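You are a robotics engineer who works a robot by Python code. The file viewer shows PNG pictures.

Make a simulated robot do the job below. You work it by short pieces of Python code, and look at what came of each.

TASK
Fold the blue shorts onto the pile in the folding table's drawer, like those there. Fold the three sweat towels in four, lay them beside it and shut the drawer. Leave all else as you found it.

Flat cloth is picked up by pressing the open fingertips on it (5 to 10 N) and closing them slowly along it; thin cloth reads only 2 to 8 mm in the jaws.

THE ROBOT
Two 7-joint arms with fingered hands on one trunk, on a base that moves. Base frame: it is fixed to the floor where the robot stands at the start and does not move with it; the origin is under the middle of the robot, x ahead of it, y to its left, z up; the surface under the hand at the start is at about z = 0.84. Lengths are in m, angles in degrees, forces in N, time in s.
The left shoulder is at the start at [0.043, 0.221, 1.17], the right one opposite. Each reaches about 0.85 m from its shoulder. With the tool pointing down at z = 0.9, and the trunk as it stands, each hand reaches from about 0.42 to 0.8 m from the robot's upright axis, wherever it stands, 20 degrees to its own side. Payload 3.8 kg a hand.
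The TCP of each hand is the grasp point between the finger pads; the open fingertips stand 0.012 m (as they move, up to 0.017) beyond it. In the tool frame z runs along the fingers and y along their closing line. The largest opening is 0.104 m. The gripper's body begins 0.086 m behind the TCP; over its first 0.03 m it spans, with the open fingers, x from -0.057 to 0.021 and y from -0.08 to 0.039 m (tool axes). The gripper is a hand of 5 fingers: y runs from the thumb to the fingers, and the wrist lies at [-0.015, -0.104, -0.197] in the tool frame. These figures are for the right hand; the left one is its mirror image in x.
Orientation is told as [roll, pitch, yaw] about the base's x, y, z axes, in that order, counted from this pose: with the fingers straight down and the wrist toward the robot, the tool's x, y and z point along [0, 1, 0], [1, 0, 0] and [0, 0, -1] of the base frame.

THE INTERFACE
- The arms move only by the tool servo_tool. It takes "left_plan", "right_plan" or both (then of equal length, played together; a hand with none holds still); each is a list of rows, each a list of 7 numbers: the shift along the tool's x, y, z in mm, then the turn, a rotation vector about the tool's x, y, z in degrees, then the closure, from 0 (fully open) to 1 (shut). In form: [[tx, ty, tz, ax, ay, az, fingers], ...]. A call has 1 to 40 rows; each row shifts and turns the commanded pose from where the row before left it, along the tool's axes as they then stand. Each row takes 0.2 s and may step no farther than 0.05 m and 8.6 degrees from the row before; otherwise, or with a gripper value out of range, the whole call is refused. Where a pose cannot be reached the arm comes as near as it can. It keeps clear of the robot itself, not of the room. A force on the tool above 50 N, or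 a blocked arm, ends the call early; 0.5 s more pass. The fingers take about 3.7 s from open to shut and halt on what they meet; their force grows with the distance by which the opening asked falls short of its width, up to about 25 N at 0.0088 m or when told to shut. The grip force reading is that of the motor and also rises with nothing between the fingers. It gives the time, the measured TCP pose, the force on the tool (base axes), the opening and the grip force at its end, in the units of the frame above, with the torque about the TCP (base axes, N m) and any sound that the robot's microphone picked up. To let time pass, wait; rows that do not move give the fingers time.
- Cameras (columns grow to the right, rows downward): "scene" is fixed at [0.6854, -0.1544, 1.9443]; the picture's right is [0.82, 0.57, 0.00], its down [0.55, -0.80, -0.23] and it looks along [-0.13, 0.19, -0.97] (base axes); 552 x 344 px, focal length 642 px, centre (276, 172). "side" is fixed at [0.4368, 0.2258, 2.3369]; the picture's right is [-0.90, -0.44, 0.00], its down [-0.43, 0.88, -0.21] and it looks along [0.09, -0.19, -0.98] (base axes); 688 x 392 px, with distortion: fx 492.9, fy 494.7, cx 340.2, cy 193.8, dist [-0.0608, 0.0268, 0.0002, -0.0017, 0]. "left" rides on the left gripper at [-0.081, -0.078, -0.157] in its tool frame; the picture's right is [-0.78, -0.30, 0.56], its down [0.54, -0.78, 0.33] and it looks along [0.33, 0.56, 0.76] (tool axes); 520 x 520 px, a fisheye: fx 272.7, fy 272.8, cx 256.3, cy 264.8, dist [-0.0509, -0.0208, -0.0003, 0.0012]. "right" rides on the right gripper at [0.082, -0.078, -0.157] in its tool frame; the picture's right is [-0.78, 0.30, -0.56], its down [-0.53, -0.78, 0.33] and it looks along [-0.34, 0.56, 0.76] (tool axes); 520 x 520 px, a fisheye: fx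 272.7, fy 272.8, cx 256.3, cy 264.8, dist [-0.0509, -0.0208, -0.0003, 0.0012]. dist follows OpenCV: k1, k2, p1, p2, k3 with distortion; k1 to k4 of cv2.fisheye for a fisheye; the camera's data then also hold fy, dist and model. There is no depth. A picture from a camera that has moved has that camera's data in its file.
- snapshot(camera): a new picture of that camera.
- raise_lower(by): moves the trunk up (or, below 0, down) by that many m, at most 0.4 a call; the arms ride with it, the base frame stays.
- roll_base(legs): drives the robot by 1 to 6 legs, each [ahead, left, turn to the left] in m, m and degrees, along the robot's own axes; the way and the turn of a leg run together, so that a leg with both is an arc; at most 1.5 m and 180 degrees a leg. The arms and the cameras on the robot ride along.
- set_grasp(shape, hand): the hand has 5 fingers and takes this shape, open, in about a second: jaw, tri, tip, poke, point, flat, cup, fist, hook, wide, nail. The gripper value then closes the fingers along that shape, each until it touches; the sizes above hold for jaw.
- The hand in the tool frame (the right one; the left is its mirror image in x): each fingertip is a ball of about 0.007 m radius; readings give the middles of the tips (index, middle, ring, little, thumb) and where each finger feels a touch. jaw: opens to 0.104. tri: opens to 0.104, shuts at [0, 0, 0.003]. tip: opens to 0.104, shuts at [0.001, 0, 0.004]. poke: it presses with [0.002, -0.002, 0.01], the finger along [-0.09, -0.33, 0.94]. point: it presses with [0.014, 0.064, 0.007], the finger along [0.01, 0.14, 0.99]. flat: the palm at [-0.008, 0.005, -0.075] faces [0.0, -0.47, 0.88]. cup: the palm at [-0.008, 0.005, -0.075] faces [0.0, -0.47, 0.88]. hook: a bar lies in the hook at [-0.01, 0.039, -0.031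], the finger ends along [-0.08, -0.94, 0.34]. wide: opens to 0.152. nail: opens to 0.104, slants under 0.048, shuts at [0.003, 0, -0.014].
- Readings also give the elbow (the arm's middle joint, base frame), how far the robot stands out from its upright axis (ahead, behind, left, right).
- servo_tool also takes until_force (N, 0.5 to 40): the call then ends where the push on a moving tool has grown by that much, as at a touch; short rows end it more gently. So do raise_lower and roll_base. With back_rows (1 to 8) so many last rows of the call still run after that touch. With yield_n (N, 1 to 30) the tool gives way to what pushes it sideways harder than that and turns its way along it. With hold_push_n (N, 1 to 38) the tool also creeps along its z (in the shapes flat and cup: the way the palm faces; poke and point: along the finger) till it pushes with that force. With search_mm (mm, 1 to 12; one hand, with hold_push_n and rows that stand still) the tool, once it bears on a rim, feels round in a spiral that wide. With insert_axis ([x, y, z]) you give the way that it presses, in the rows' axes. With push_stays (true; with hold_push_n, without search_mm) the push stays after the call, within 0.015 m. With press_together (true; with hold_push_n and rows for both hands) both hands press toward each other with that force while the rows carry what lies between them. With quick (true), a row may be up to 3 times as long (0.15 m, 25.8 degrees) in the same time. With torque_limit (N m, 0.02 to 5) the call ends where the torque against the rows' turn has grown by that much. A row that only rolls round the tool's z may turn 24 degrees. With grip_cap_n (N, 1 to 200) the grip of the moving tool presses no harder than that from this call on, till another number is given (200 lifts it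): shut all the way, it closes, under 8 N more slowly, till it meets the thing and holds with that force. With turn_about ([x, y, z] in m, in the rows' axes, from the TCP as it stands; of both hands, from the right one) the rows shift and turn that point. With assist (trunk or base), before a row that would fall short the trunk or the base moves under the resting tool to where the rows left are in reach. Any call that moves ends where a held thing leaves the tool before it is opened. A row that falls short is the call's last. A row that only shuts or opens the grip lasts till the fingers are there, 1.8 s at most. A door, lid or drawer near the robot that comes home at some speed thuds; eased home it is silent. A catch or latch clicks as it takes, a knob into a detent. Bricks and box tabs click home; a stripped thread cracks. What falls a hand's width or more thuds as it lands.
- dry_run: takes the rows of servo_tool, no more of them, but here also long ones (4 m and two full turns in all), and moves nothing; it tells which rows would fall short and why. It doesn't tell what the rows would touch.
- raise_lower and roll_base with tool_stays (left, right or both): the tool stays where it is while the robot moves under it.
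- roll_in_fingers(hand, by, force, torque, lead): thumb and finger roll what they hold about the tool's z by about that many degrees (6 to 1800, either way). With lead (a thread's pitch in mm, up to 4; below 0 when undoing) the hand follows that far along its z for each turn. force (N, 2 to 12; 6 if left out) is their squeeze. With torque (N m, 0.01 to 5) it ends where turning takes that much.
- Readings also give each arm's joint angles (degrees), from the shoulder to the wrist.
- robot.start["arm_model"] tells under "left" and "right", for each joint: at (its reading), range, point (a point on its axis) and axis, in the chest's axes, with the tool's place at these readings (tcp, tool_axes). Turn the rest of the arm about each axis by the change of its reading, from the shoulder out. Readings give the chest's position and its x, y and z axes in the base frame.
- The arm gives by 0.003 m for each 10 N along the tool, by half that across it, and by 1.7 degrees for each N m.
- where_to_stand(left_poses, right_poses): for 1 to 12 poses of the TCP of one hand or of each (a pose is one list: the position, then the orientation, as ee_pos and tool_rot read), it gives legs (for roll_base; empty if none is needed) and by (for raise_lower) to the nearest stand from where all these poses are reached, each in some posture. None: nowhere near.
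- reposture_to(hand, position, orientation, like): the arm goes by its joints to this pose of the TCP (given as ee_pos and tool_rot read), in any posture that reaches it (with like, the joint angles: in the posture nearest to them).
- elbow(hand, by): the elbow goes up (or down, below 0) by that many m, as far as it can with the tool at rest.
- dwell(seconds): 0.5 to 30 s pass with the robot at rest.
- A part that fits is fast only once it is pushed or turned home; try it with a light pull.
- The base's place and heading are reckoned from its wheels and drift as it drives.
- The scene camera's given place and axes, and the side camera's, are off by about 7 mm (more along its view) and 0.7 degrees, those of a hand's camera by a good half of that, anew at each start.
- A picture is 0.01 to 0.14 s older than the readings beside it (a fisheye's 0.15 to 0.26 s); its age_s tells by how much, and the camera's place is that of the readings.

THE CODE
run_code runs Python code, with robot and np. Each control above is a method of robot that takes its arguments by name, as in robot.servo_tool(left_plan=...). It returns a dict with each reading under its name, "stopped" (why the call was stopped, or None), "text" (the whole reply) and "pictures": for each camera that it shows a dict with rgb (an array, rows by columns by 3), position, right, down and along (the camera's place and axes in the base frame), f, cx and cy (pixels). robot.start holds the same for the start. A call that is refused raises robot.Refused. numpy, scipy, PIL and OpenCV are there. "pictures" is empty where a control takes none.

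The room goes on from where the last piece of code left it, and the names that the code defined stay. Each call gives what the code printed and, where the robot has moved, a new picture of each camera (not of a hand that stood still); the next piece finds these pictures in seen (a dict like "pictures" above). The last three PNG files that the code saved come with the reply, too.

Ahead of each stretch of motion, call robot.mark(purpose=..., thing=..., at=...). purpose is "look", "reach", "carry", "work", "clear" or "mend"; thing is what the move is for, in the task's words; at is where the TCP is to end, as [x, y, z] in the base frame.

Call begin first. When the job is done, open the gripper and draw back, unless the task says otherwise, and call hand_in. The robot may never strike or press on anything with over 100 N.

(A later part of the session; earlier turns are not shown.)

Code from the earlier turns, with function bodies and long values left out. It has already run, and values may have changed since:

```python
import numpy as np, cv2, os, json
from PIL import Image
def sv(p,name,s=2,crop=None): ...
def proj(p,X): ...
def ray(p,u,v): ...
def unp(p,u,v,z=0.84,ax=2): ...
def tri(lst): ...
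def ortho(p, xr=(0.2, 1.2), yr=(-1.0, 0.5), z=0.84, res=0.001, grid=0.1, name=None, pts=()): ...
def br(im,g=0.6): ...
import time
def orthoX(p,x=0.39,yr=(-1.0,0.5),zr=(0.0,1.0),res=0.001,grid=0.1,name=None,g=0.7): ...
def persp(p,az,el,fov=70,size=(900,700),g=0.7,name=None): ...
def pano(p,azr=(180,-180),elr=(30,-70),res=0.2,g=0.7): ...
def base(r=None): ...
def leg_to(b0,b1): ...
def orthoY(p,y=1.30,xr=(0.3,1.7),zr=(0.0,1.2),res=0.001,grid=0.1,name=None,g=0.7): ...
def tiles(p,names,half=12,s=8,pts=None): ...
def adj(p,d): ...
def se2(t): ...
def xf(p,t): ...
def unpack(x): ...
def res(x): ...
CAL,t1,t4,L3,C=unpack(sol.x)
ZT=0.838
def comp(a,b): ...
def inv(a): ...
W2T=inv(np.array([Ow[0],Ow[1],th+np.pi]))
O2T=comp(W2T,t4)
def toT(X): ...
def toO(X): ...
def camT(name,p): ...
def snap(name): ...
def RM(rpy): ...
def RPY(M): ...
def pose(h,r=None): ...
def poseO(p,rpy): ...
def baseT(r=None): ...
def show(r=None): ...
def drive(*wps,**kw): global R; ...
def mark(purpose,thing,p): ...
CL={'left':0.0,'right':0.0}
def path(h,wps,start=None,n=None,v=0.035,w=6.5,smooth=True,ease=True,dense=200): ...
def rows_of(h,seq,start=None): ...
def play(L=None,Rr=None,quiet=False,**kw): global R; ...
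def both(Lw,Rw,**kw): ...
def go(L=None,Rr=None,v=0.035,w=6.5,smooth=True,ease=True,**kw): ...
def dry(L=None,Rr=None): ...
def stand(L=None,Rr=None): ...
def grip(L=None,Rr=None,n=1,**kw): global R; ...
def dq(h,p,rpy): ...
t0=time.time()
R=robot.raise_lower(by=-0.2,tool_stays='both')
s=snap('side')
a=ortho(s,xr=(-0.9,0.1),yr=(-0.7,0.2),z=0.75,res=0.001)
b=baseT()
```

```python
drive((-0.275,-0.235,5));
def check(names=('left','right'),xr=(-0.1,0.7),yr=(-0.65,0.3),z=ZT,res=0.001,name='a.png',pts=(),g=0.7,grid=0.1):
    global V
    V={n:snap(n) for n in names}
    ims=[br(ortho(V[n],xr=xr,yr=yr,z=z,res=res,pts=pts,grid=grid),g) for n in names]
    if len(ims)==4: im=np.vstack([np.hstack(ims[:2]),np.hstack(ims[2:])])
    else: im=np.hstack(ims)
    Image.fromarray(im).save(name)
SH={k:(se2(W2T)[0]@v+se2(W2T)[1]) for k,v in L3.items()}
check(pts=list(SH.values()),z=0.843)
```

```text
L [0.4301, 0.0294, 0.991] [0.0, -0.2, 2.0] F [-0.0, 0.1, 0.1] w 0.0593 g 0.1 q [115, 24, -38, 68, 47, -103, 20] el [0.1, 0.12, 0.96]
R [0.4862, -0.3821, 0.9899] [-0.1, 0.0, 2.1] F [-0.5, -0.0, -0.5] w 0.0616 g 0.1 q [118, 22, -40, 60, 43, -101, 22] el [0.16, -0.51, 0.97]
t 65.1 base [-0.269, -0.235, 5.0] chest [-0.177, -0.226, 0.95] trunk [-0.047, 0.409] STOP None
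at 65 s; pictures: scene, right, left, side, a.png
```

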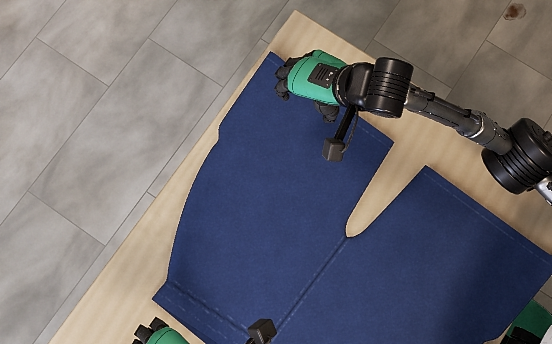

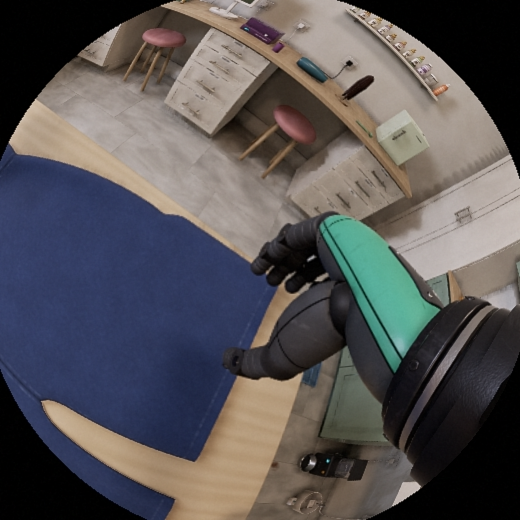

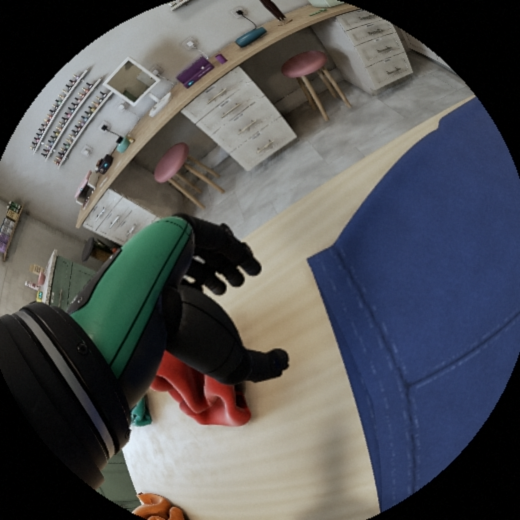

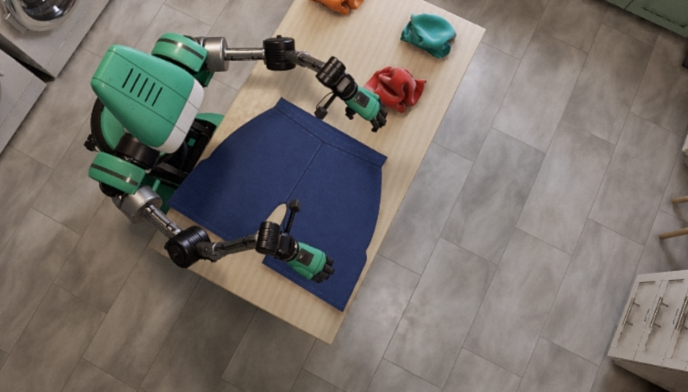

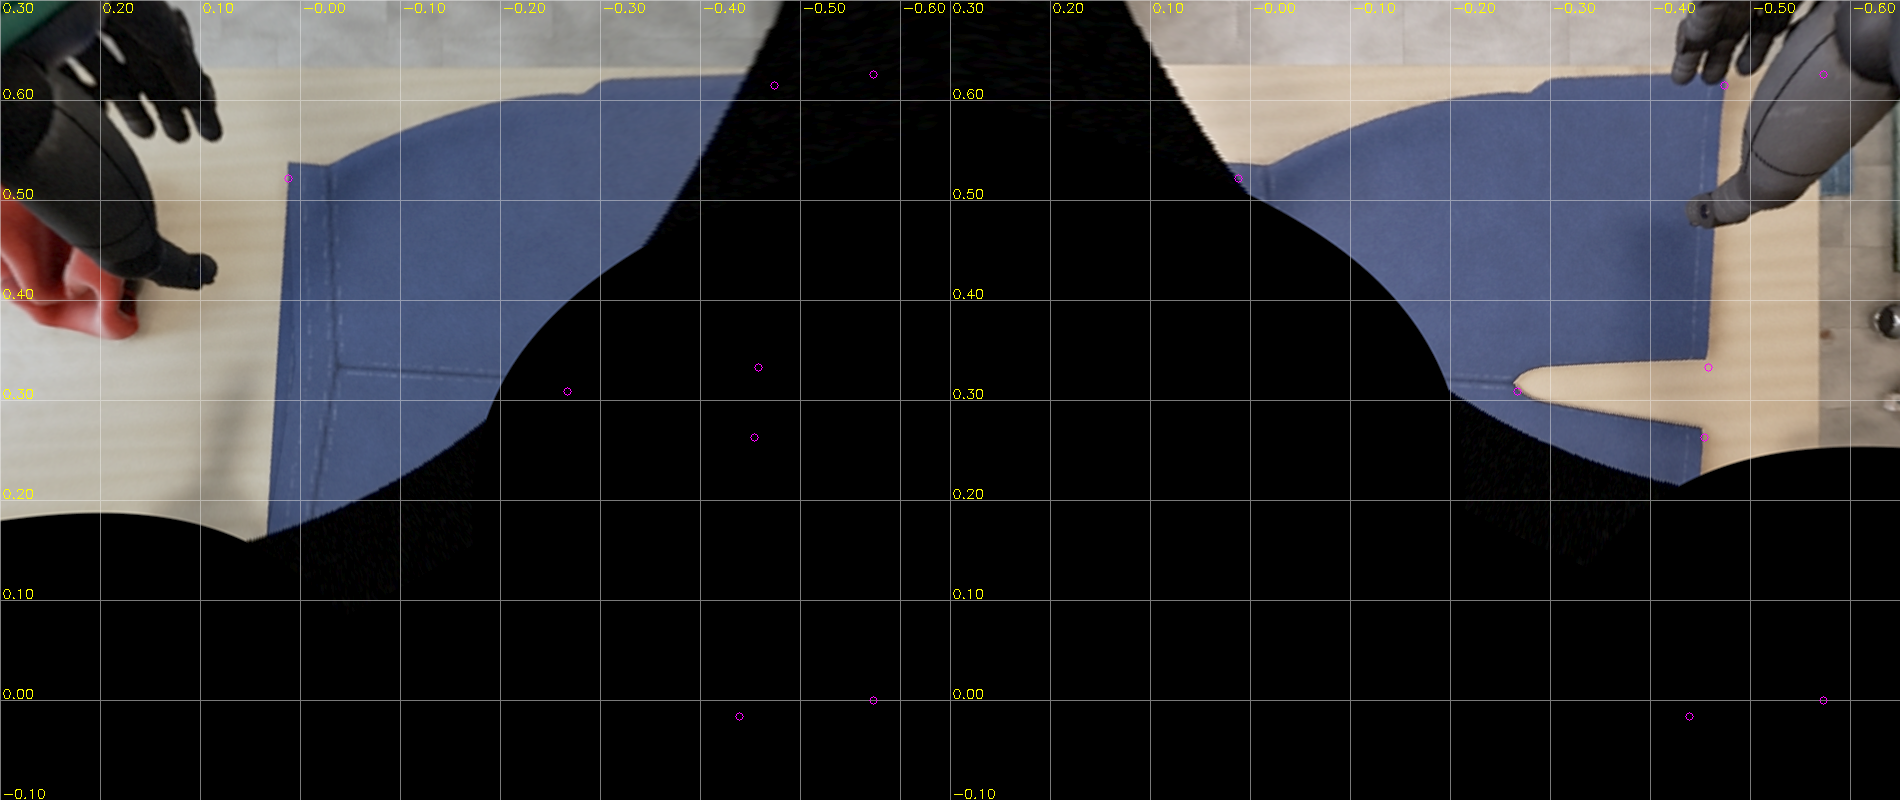

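```python
def fix(dx,dy,dth=0.0,about=(0,0)):
    global O2T
    a=np.array([about[0],about[1],0.]); O2T=comp(comp(comp(a+[dx,dy,0],np.array([0,0,np.radians(dth)])),-a),O2T)
fix(-0.009,-0.003)
PL=np.array([0.482,-0.020,0.872]); PR=np.array([0.570,-0.437,0.872])
dry(L=[(PL,(0,0,-3))],Rr=[(PR,(0,0,-3)),(PR-[0,0,0.025],(0,0,-3))])
mark('reach',"blue shorts",PR-[0,0,0.015])
go(L=[(PL+[-0.005,0.003,0.04],(0,0,-3),0.42),(PL,(0,0,-3),0.42)],Rr=[(PR+[-0.008,0.003,0.04],(0,0,-3),0.42),(PR,(0,0,-3),0.42)],v=0.028)
```

```text
Traceback (most recent call last):
  File "code32", line 7, in <module>
    dry(L=[(PL,(0,0,-3))],Rr=[(PR,(0,0,-3)),(PR-[0,0,0.025],(0,0,-3))])
    ~~~^^^^^^^^^^^^^^^^^^^^^^^^^^^^^^^^^^^^^^^^^^^^^^^^^^^^^^^^^^^^^^^^
  File "code19", line 99, in dry
    r=robot.dry_run(**pl); print(r['text']); return r
Refused: give rows for one hand, or as many for the one as for the other
at 65 s; pictures: none, as the robot has not moved
```

```python
r=dry(L=[(PL,(0,0,-3)),(PL-[0,0,0.025],(0,0,-3))],Rr=[(PR,(0,0,-3)),(PR-[0,0,0.025],(0,0,-3))])
if 'every row' in r['text']:
    mark('reach',"blue shorts",PR-[0,0,0.015])
    go(L=[(PL+[-0.005,0.003,0.04],(0,0,-3),0.42),(PL,(0,0,-3),0.42)],Rr=[(PR+[-0.008,0.003,0.04],(0,0,-3),0.42),(PR,(0,0,-3),0.42)],v=0.028)
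    print(R['left_fingertips'],R['right_fingertips'])
```

```text
every row is in reach
left fingertips at the last pose, as now bent (base frame): [[0.496, -0.185, 0.843], [0.495, -0.202, 0.843], [0.492, -0.219, 0.847], [0.489, -0.233, 0.859], [0.571, -0.198, 0.844]]
right fingertips at the last pose, as now bent (base frame): [[0.422, 0.223, 0.844], [0.425, 0.24, 0.844], [0.425, 0.256, 0.848], [0.425, 0.272, 0.86], [0.498, 0.222, 0.844]]
L [0.4821, -0.02, 0.8719] [-0.1, -0.2, -3.0] F [0.0, -0.2, 0.2] w 0.0593 g 0.1 q [105, 18, -41, 62, 43, -88, 17] el [0.11, 0.09, 0.91]
R [0.57, -0.4369, 0.8722] [-0.1, -0.2, -3.1] F [0.0, -0.1, 0.2] w 0.0616 g 0.2 q [114, 17, -41, 34, 37, -78, 14] el [0.16, -0.49, 0.95]
t 67.2 base [-0.278, -0.238, 5.0] chest [-0.186, -0.229, 0.95] trunk [-0.047, 0.409] STOP None
  >> left joints allow a turn about the tool's z of: [50.0, -70.0] | right joints allow a turn about the tool's z of: [30.0, -20.0]
[[-0.0063, 0.0367, 0.0034], [0.011, 0.0367, 0.0038], [0.0275, 0.0382, 0.0004], [0.0417, 0.0399, -0.0121], [-0.0002, -0.0382, 0.0029]] [[0.0044, 0.0376, 0.0039], [-0.0108, 0.0373, 0.0038], [-0.0265, 0.0374, -0.0005], [-0.0432, 0.0398, -0.0121], [0.0003, -0.0382, 0.0037]]
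at 67 s; pictures: scene, right, left, side
```

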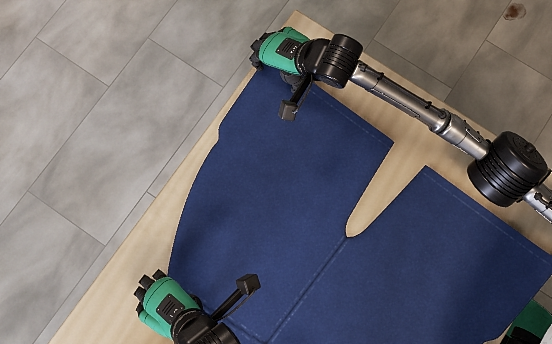

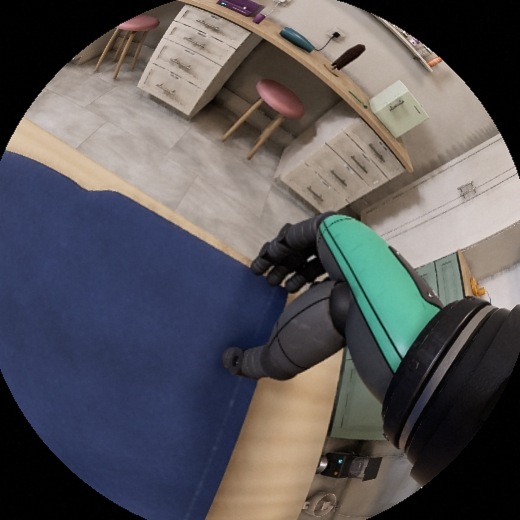

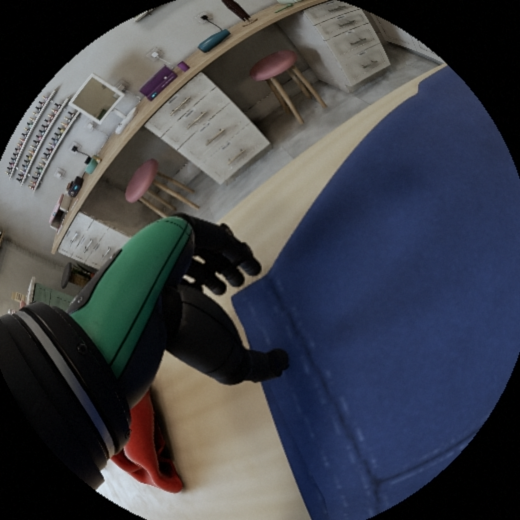

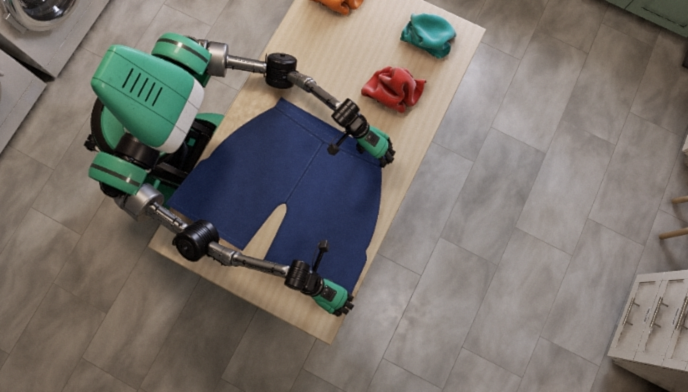

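```python
R=robot.elbow(hand='left',by=0.09); show()
mark('work',"blue shorts",PR-[0.03,0,0.018])
pl,_=pose('left'); pr,_=pose('right')
go(L=[(pl-[0,0,0.012],None,0.42)],Rr=[(pr-[0,0,0.012],None,0.42)],v=0.006,ease=False,until_force=3)
grip(L=0.42,Rr=0.42,n=6,hold_push_n=7)
```

```text
L [0.4823, -0.0203, 0.8715] [-0.1, -0.1, -3.0] F [0.0, -0.2, 0.0] w 0.0593 g 0.1 q [128, 29, -88, 62, 80, -69, 27] el [0.08, 0.13, 0.99]
R [0.5702, -0.4366, 0.872] [-0.1, -0.2, -3.1] F [0.0, -0.2, -0.1] w 0.0616 g 0.1 q [114, 17, -41, 34, 37, -78, 14] el [0.16, -0.49, 0.95]
t 68.8 base [-0.278, -0.238, 5.0] chest [-0.185, -0.229, 0.95] trunk [-0.047, 0.409] STOP None
L [0.482, -0.0199, 0.86] [-0.1, -0.1, -3.0] F [0.0, 0.0, 0.1] w 0.0593 g 0.1 q [126, 29, -88, 63, 79, -68, 28] el [0.08, 0.13, 0.99]
R [0.5703, -0.437, 0.8603] [-0.1, -0.2, -3.1] F [0.0, 0.0, 0.4] w 0.0616 g 0.0 q [112, 18, -41, 36, 37, -78, 14] el [0.16, -0.49, 0.94]
t 70.0 base [-0.278, -0.238, 5.0] chest [-0.186, -0.229, 0.95] trunk [-0.047, 0.409] STOP None
  >> left joints allow a turn about the tool's z of: [50.0, -70.0] | right joints allow a turn about the tool's z of: [30.0, -20.0]
L [0.4812, -0.0199, 0.8542] [-0.1, 0.0, -3.0] F [1.6, 0.1, 8.2] w 0.0616 g 0.1 q [126, 29, -88, 63, 78, -68, 28] el [0.09, 0.13, 0.98]
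R [0.5695, -0.4366, 0.8595] [-0.1, -0.5, -3.1] F [0.9, -0.5, 6.8] w 0.06 g 0.1 q [112, 18, -41, 36, 37, -78, 15] el [0.16, -0.49, 0.94]
t 71.7 base [-0.278, -0.238, 5.0] chest [-0.187, -0.229, 0.95] trunk [-0.047, 0.409] STOP None
  >> left_mean force: [-0.71, 0.21, 4.68] | right_mean force: [-0.68, 0.35, 5.59] | left joints allow a turn about the tool's z of: [50.0, -70.0] | right joints allow a turn about the tool's z of: [30.0, -20.0]
at 72 s; pictures: scene, right, left, side
```

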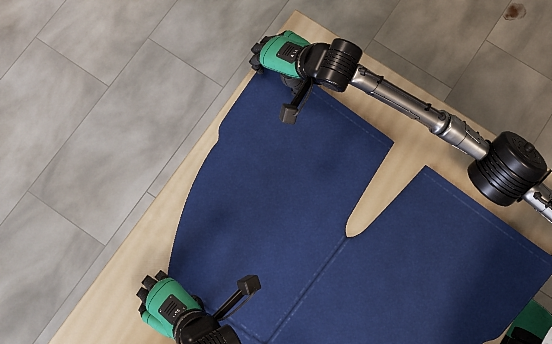

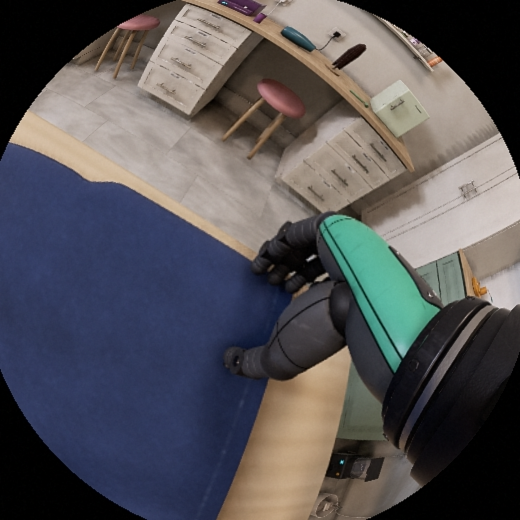

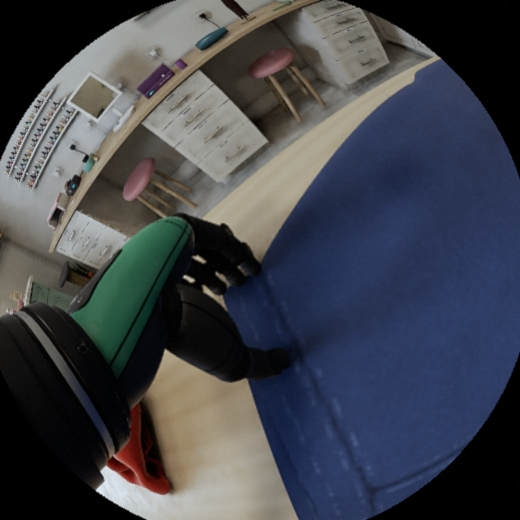

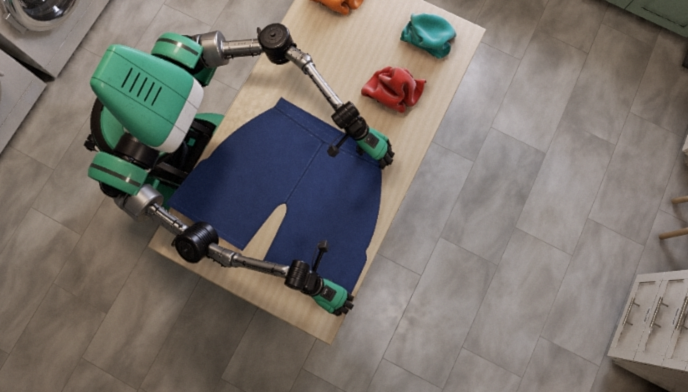

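```python
def pinch(hands,c0=None,shift=0.025,n=13,F=7,tail=3):
    global R
    pl={}
    for h in hands:
        c=CL[h] if c0 is None else c0
        s=shift[h] if isinstance(shift,dict) else shift
        pl[h+'_plan']=[[0,-1000*s/n,0,0,0,0,c+(1-c)*(i+1)/n] for i in range(n)]+[[0,0,0,0,0,0,1.0]]*tail; CL[h]=1.0
    R=robot.servo_tool(**pl,hold_push_n=F); show(); return R
pinch(('left','right'))
def handzoom(name='a.png',hands=('left','right')):
    ims=[]
    for h in hands:
        p=snap(h)['rgb']; ims.append(cv2.resize(br(p[200:440,140:380],0.5),None,fx=3.5,fy=3.5,interpolation=cv2.INTER_CUBIC))
    Image.fromarray(np.hstack(ims)).save(name)
handzoom()
```

```text
L [0.4574, -0.0187, 0.8537] [-0.1, -0.6, -3.0] F [0.5, 0.0, 6.8] w 0.0106 g 24.5 q [126, 35, -87, 73, 76, -69, 33] el [0.07, 0.16, 0.98]
R [0.5454, -0.4352, 0.8585] [0.2, -0.6, -3.0] F [1.6, 0.1, 7.4] w 0.0122 g 24.9 q [106, 24, -40, 52, 37, -84, 20] el [0.15, -0.52, 0.91]
t 75.4 base [-0.278, -0.238, 5.0] chest [-0.187, -0.229, 0.95] trunk [-0.047, 0.409] STOP None
  >> left_mean force: [-1.71, 0.8, 7.76] | right_mean force: [-1.79, -0.45, 7.5] | left joints allow a turn about the tool's z of: [60.0, -80.0] | right joints allow a turn about the tool's z of: [50.0, -40.0]
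at 75 s; pictures: scene, right, left, side, a.png
```

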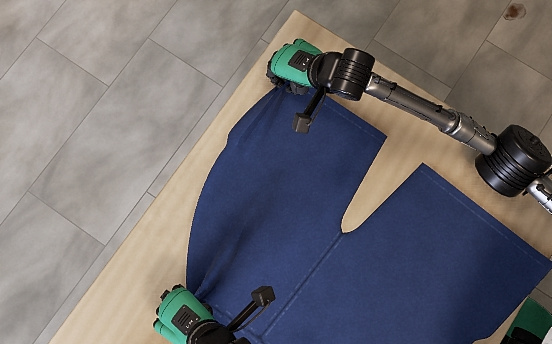

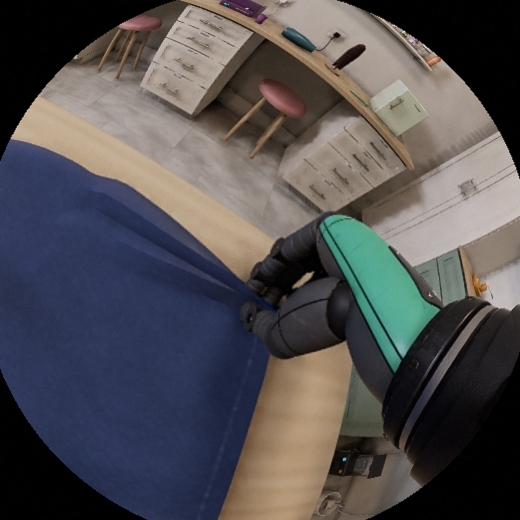

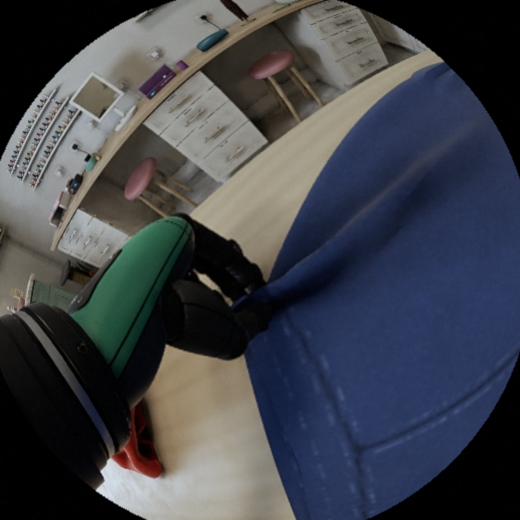

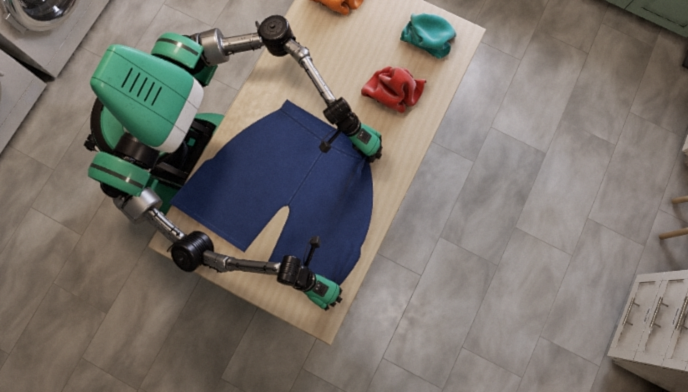

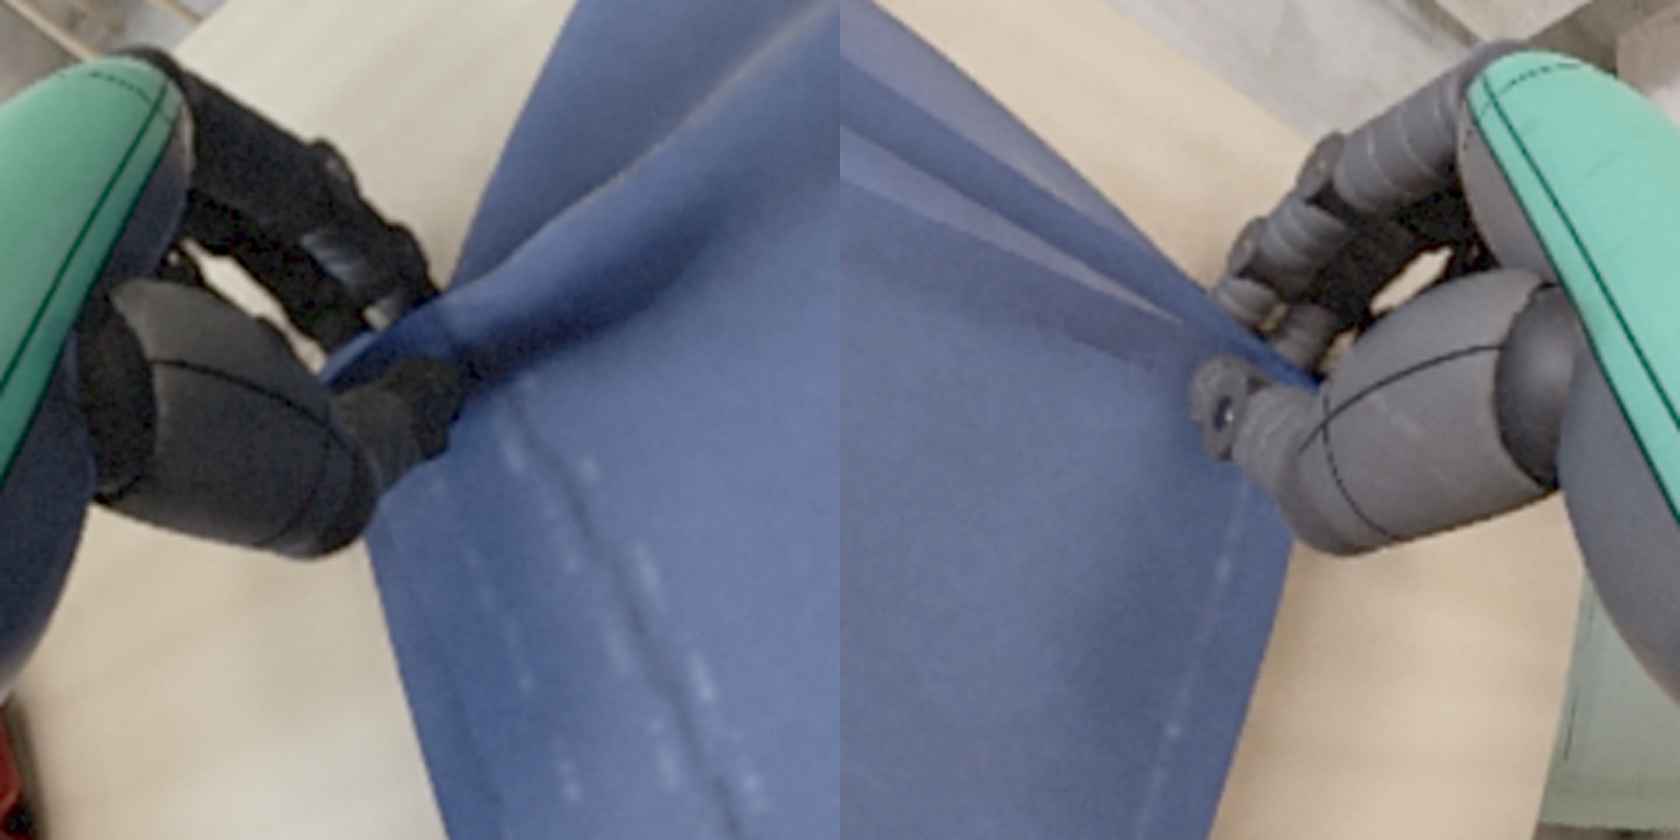

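```python
check(('scene','side'),z=0.843,xr=(-0.1,0.7),yr=(-0.6,0.2),pts=list(SH.values()))
```

```text
at 75 s; pictures: a.png
```

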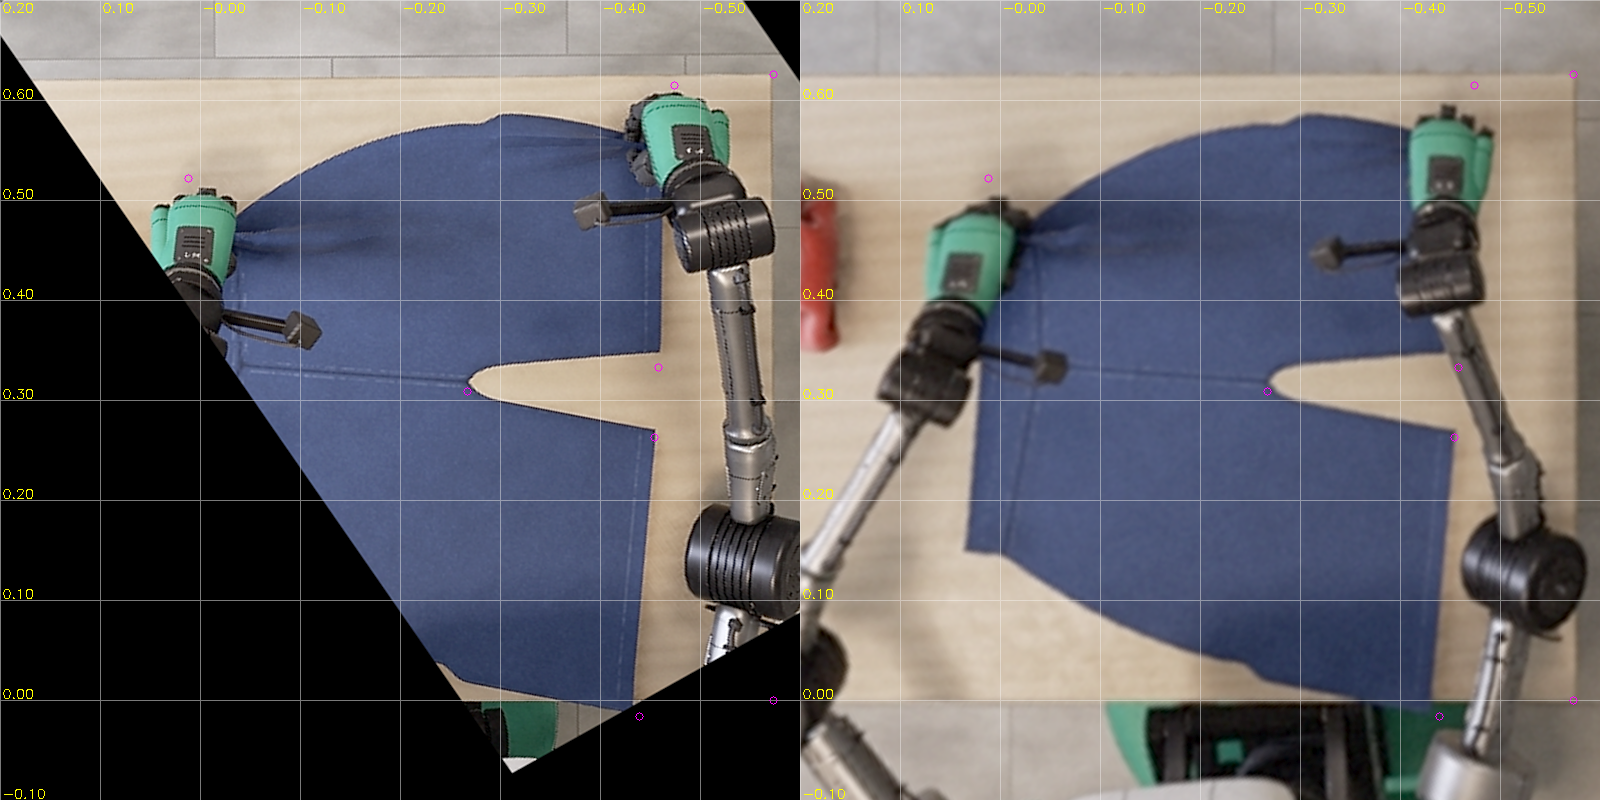

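```python
pl,_=pose('left'); pr,_=pose('right')
ax=np.array([0.026,0.415,0]); ax/=np.linalg.norm(ax); nx=np.array([ax[1],-ax[0],0])
CLc=pl-nx*0.124; CRc=pr-nx*0.238
def arcpt(c,r,a,k=0.85): a=np.radians(a); return c+nx*r*np.cos(a)+np.array([0,0,k*r*np.sin(a)])
mark('work',"blue shorts",arcpt(CRc,0.238,80))
R=robot.elbow(hand='right',by=0.08); show()
A=(15,35,57,80)
go(L=[(arcpt(CLc,0.124,a,0.95),(0,-a*0.12,-3),1.0) for a in A],Rr=[(arcpt(CRc,0.238,a,0.88),(0,-a*0.12,-3),1.0) for a in A],v=0.022)
```

```text
L [0.4573, -0.0186, 0.8536] [-0.1, -0.7, -2.9] F [1.0, 0.1, 7.3] w 0.0106 g 25.0 q [126, 35, -87, 73, 76, -69, 33] el [0.07, 0.16, 0.98]
R [0.5454, -0.4338, 0.857] [0.1, -0.6, -2.7] F [0.4, 2.5, 5.1] w 0.0103 g 24.9 q [128, 32, -92, 52, 78, -68, 30] el [0.14, -0.56, 0.99]
t 77.2 base [-0.278, -0.238, 5.0] chest [-0.186, -0.229, 0.948] trunk [-0.047, 0.409] STOP None
L [0.3571, -0.0117, 0.9658] [0.1, -8.8, -3.0] F [-0.1, -1.2, -0.3] w 0.0103 g 25.0 q [135, 51, -80, 100, 77, -79, 42] el [0.01, 0.22, 1.01]
R [0.3515, -0.4236, 1.0618] [0.1, -9.0, -3.4] F [-0.3, 0.6, -0.8] w 0.0072 g 24.8 q [150, 52, -82, 95, 80, -94, 48] el [0.05, -0.64, 1.05]
t 81.5 base [-0.278, -0.238, 5.0] chest [-0.185, -0.229, 0.95] trunk [-0.047, 0.409] STOP None
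  >> left joints allow a turn about the tool's z of: [110.0, -120.0] | right joints allow a turn about the tool's z of: [70.0, -110.0]
at 82 s; pictures: scene, right, left, side
```

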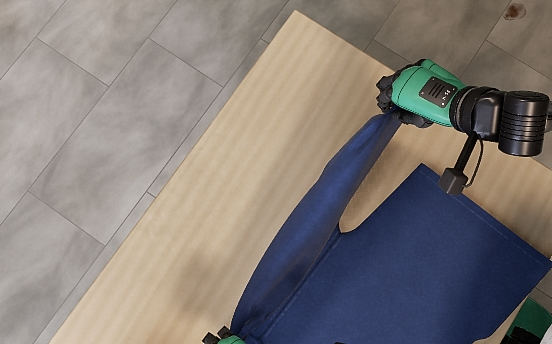

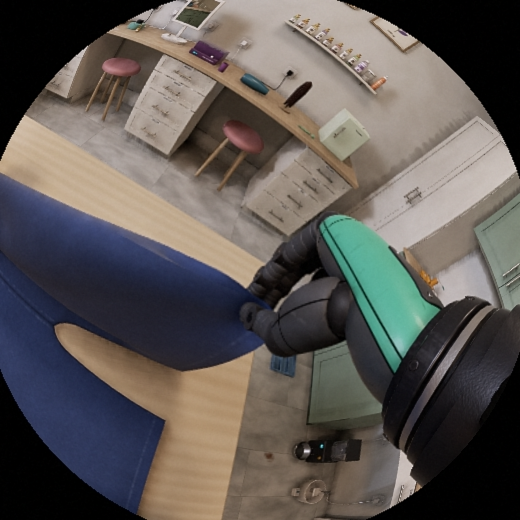

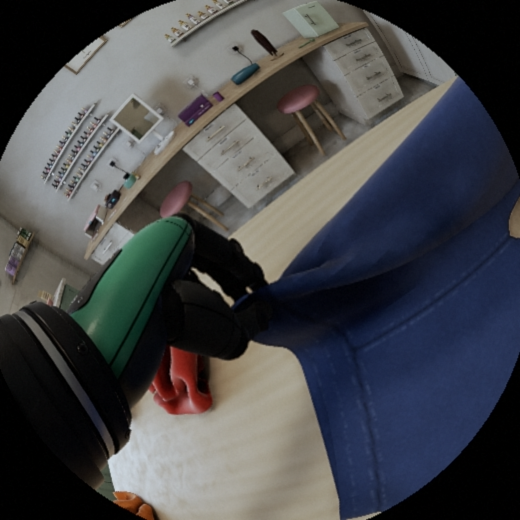

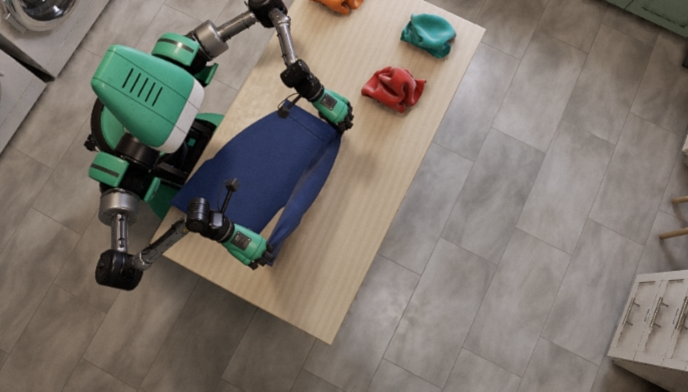

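```python
R=robot.raise_lower(by=0.2,tool_stays='both'); show()
drive((-0.39,-0.22,0),tool_stays='both')
dry(L=[((0.28,-0.008,0.95),(0,-20,-3),1),((0.22,-0.004,0.885),(0,-40,-3),1),((0.15,-0.004,0.885),(0,-40,-3),1)],Rr=[((0.2,-0.413,1.02),(0,-20,-3),1),((0.08,-0.405,0.885),(0,-40,-3),1),((0.02,-0.405,0.885),(0,-40,-3),1)])
```

```text
L [0.3572, -0.0123, 0.9645] [0.1, -8.7, -2.9] F [-0.1, -1.0, -0.3] w 0.0103 g 25.4 q [102, 46, -101, 91, 58, -49, 52] el [-0.05, 0.19, 1.18]
R [0.3516, -0.423, 1.0611] [-0.1, -9.0, -3.5] F [-0.1, 0.8, -0.7] w 0.0072 g 25.0 q [117, 55, -104, 102, 62, -65, 62] el [-0.02, -0.66, 1.23]
t 86.3 base [-0.278, -0.238, 5.0] chest [-0.273, -0.236, 1.176] trunk [-0.247, 0.209] STOP None
L [0.358, -0.0104, 0.965] [-0.1, -8.7, -3.1] F [-0.1, -1.1, -0.1] w 0.0103 g 25.4 q [99, 32, -99, 58, 72, -44, 35] el [-0.08, 0.13, 1.18]
R [0.3526, -0.4208, 1.0616] [0.0, -8.9, -3.2] F [-0.2, 0.6, -0.8] w 0.0072 g 24.7 q [109, 30, -100, 60, 73, -55, 41] el [-0.08, -0.56, 1.22]
t 89.5 base [-0.385, -0.217, -0.2] chest [-0.384, -0.218, 1.174] trunk [-0.246, 0.21] STOP None
every row is in reach
left fingertips at the last pose, as now bent (base frame): [[0.852, -0.215, 0.892], [0.852, -0.232, 0.892], [0.856, -0.251, 0.891], [0.861, -0.265, 0.901], [0.867, -0.222, 0.885]]
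right fingertips at the last pose, as now bent (base frame): [[0.996, 0.172, 0.891], [1.0, 0.184, 0.891], [1.007, 0.2, 0.889], [1.015, 0.215, 0.9], [1.012, 0.171, 0.884]]
at 90 s; pictures: scene, side
```

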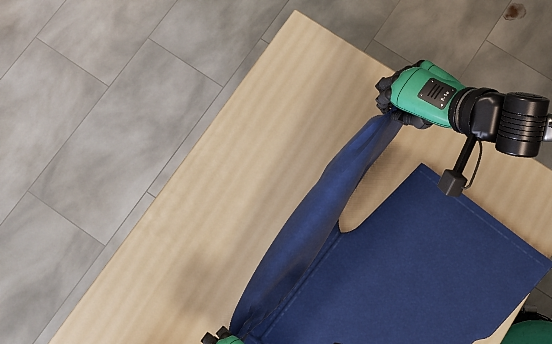

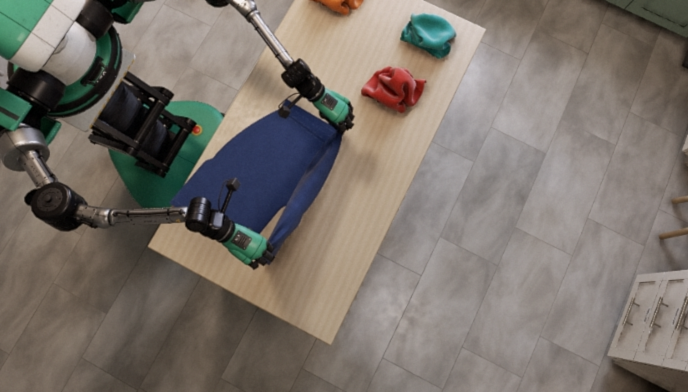

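```python
mark('work',"blue shorts",arcpt(CRc,0.238,165))
A=(105,130,150,165)
pit=lambda a:-9-(a-80)*0.30
go(L=[(arcpt(CLc,0.124,a,0.95)+[0,0,0.012*(a-80)/85],(0,pit(a),-3),1.0) for a in A],Rr=[(arcpt(CRc,0.238,a,0.85),(0,pit(a),-3),1.0) for a in A],v=0.022)
check(('scene','side','left','right'),z=0.85,xr=(-0.1,0.5),yr=(-0.6,0.2))
```

```text
L [0.2135, -0.0037, 0.8968] [-0.2, -34.5, -2.9] F [-0.6, -1.2, -0.3] w 0.0099 g 25.0 q [80, 62, -99, 112, -10, -47, 100] el [-0.19, 0.25, 1.12]
R [0.0771, -0.4059, 0.911] [0.1, -34.2, -3.1] F [-1.0, 0.8, 0.5] w 0.0065 g 25.2 q [92, 68, -120, 139, -14, -75, 107] el [-0.21, -0.7, 1.14]
t 94.1 base [-0.385, -0.217, -0.2] chest [-0.384, -0.218, 1.174] trunk [-0.246, 0.21] STOP None
  >> left joints allow a turn about the tool's z of: [320.0, -140.0] | right joints allow a turn about the tool's z of: [70.0, -60.0]
at 94 s; pictures: scene, right, left, side, a.png
```

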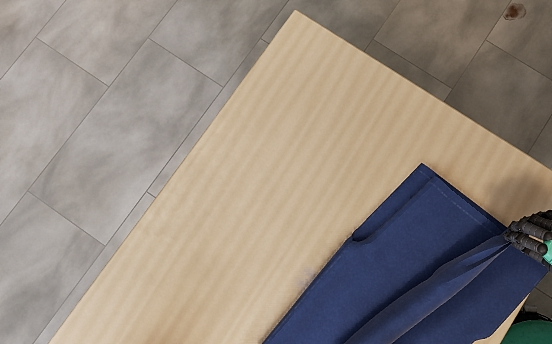

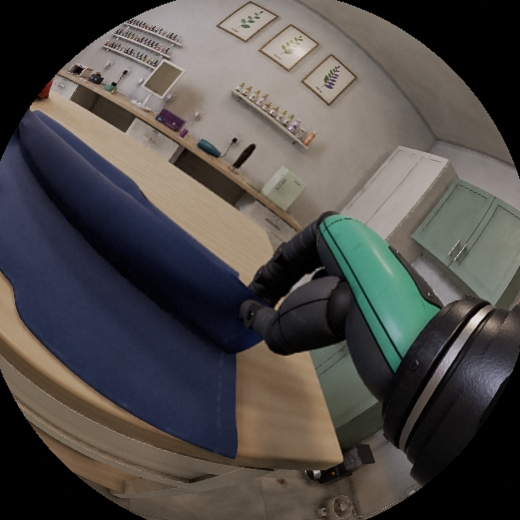

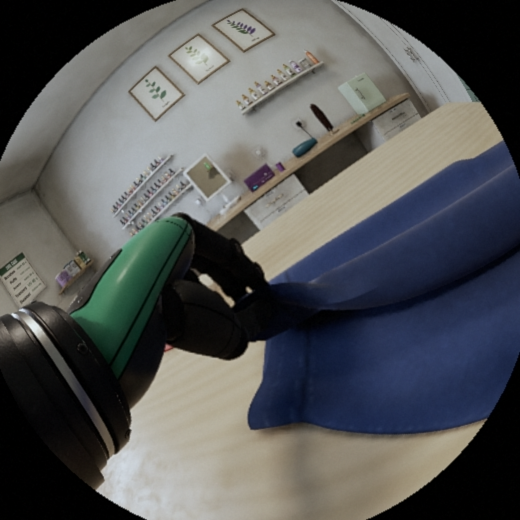

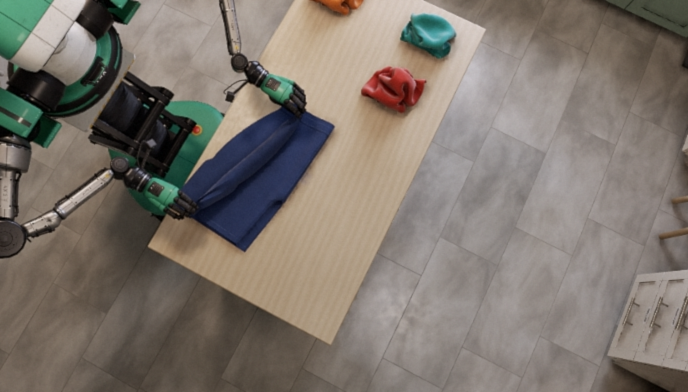

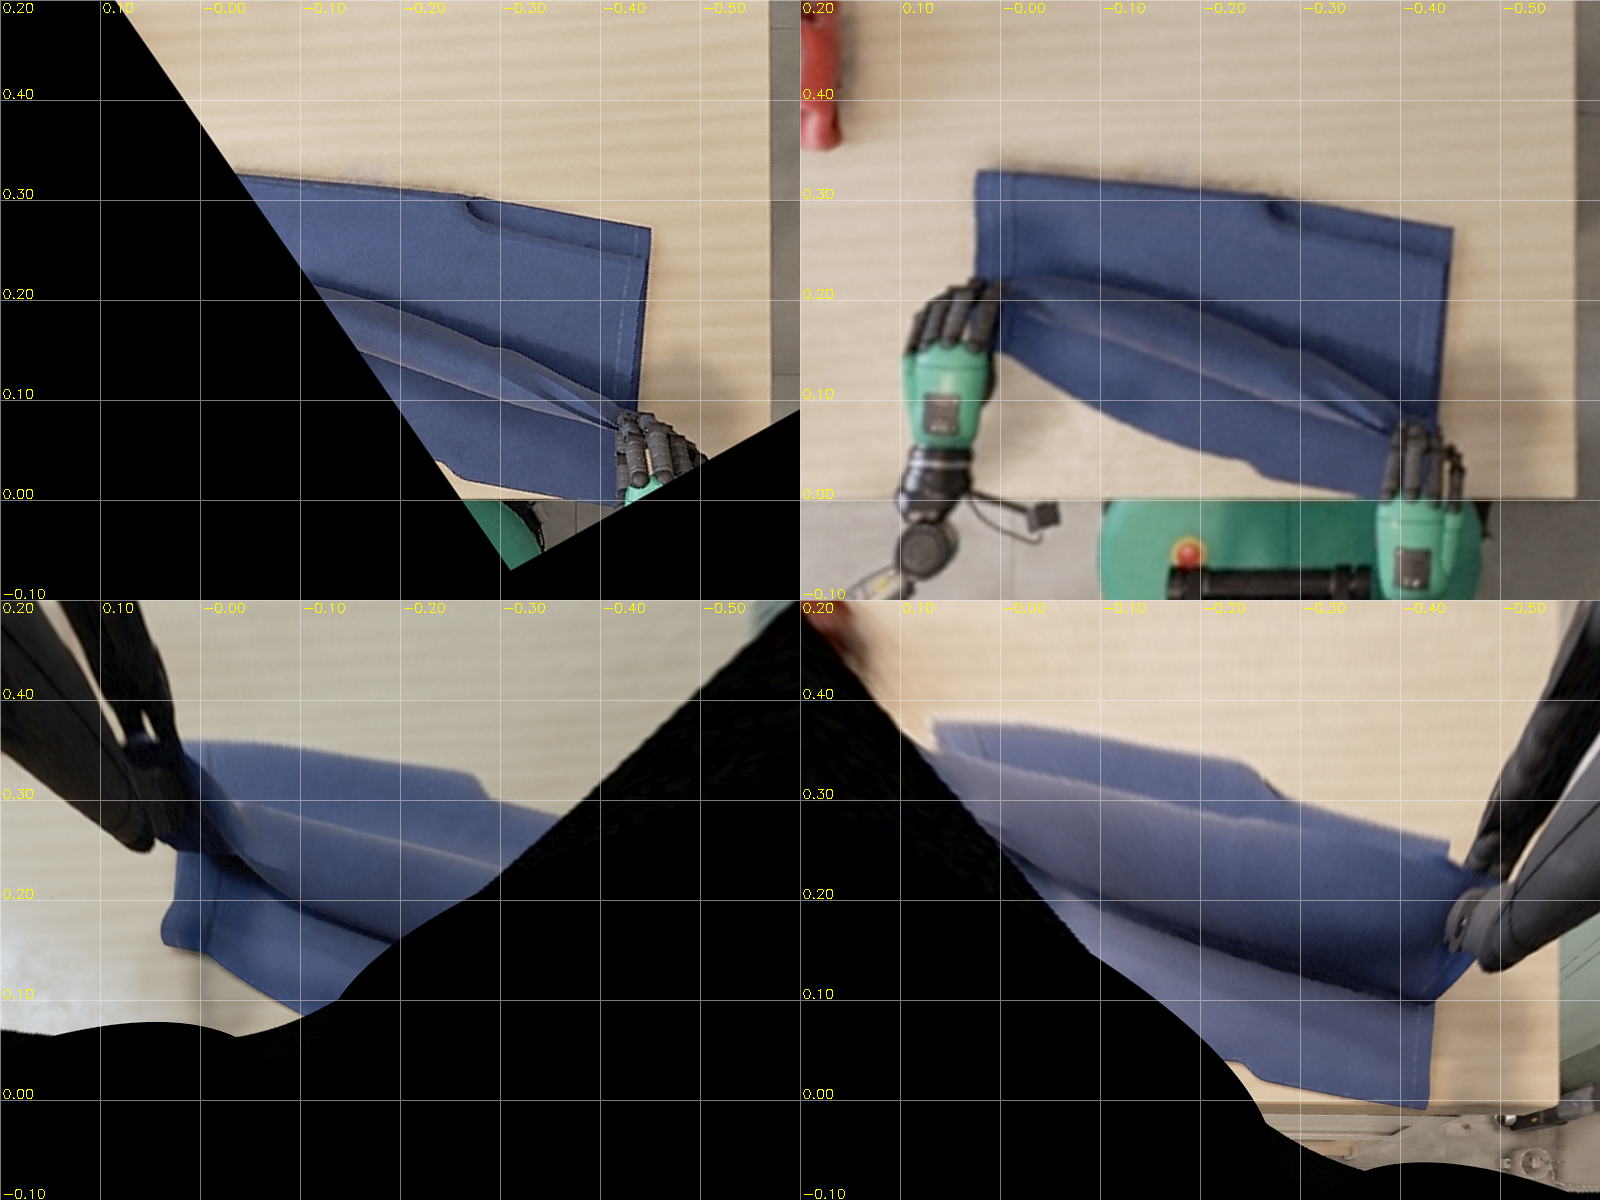

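```python
mark('mend',"blue shorts",[0.285,-0.418,1.05])
go(L=[((0.25,-0.006,0.94),(0,-25,-3),1),((0.305,-0.009,0.965),(0,-15,-3),1)],Rr=[((0.17,-0.412,1.005),(0,-25,-3),1),((0.285,-0.418,1.055),(0,-15,-3),1)],v=0.025)
check(('scene','side','left','right'),z=0.85,xr=(-0.1,0.5),yr=(-0.6,0.2))
```

```text
L [0.3053, -0.0094, 0.9645] [0.2, -15.3, -3.1] F [0.0, -1.0, -0.1] w 0.0084 g 24.9 q [101, 45, -103, 84, 51, -42, 58] el [-0.12, 0.19, 1.18]
R [0.2853, -0.4172, 1.0565] [-0.2, -15.2, -2.8] F [-0.7, 0.2, -0.4] w 0.0061 g 25.0 q [114, 45, -105, 90, 58, -55, 61] el [-0.13, -0.63, 1.23]
t 97.3 base [-0.385, -0.217, -0.2] chest [-0.384, -0.218, 1.175] trunk [-0.246, 0.21] STOP None
  >> left joints allow a turn about the tool's z of: [20.0, -100.0] | right joints allow a turn about the tool's z of: [100.0, -100.0]
at 98 s; pictures: scene, right, left, side, a.png
```

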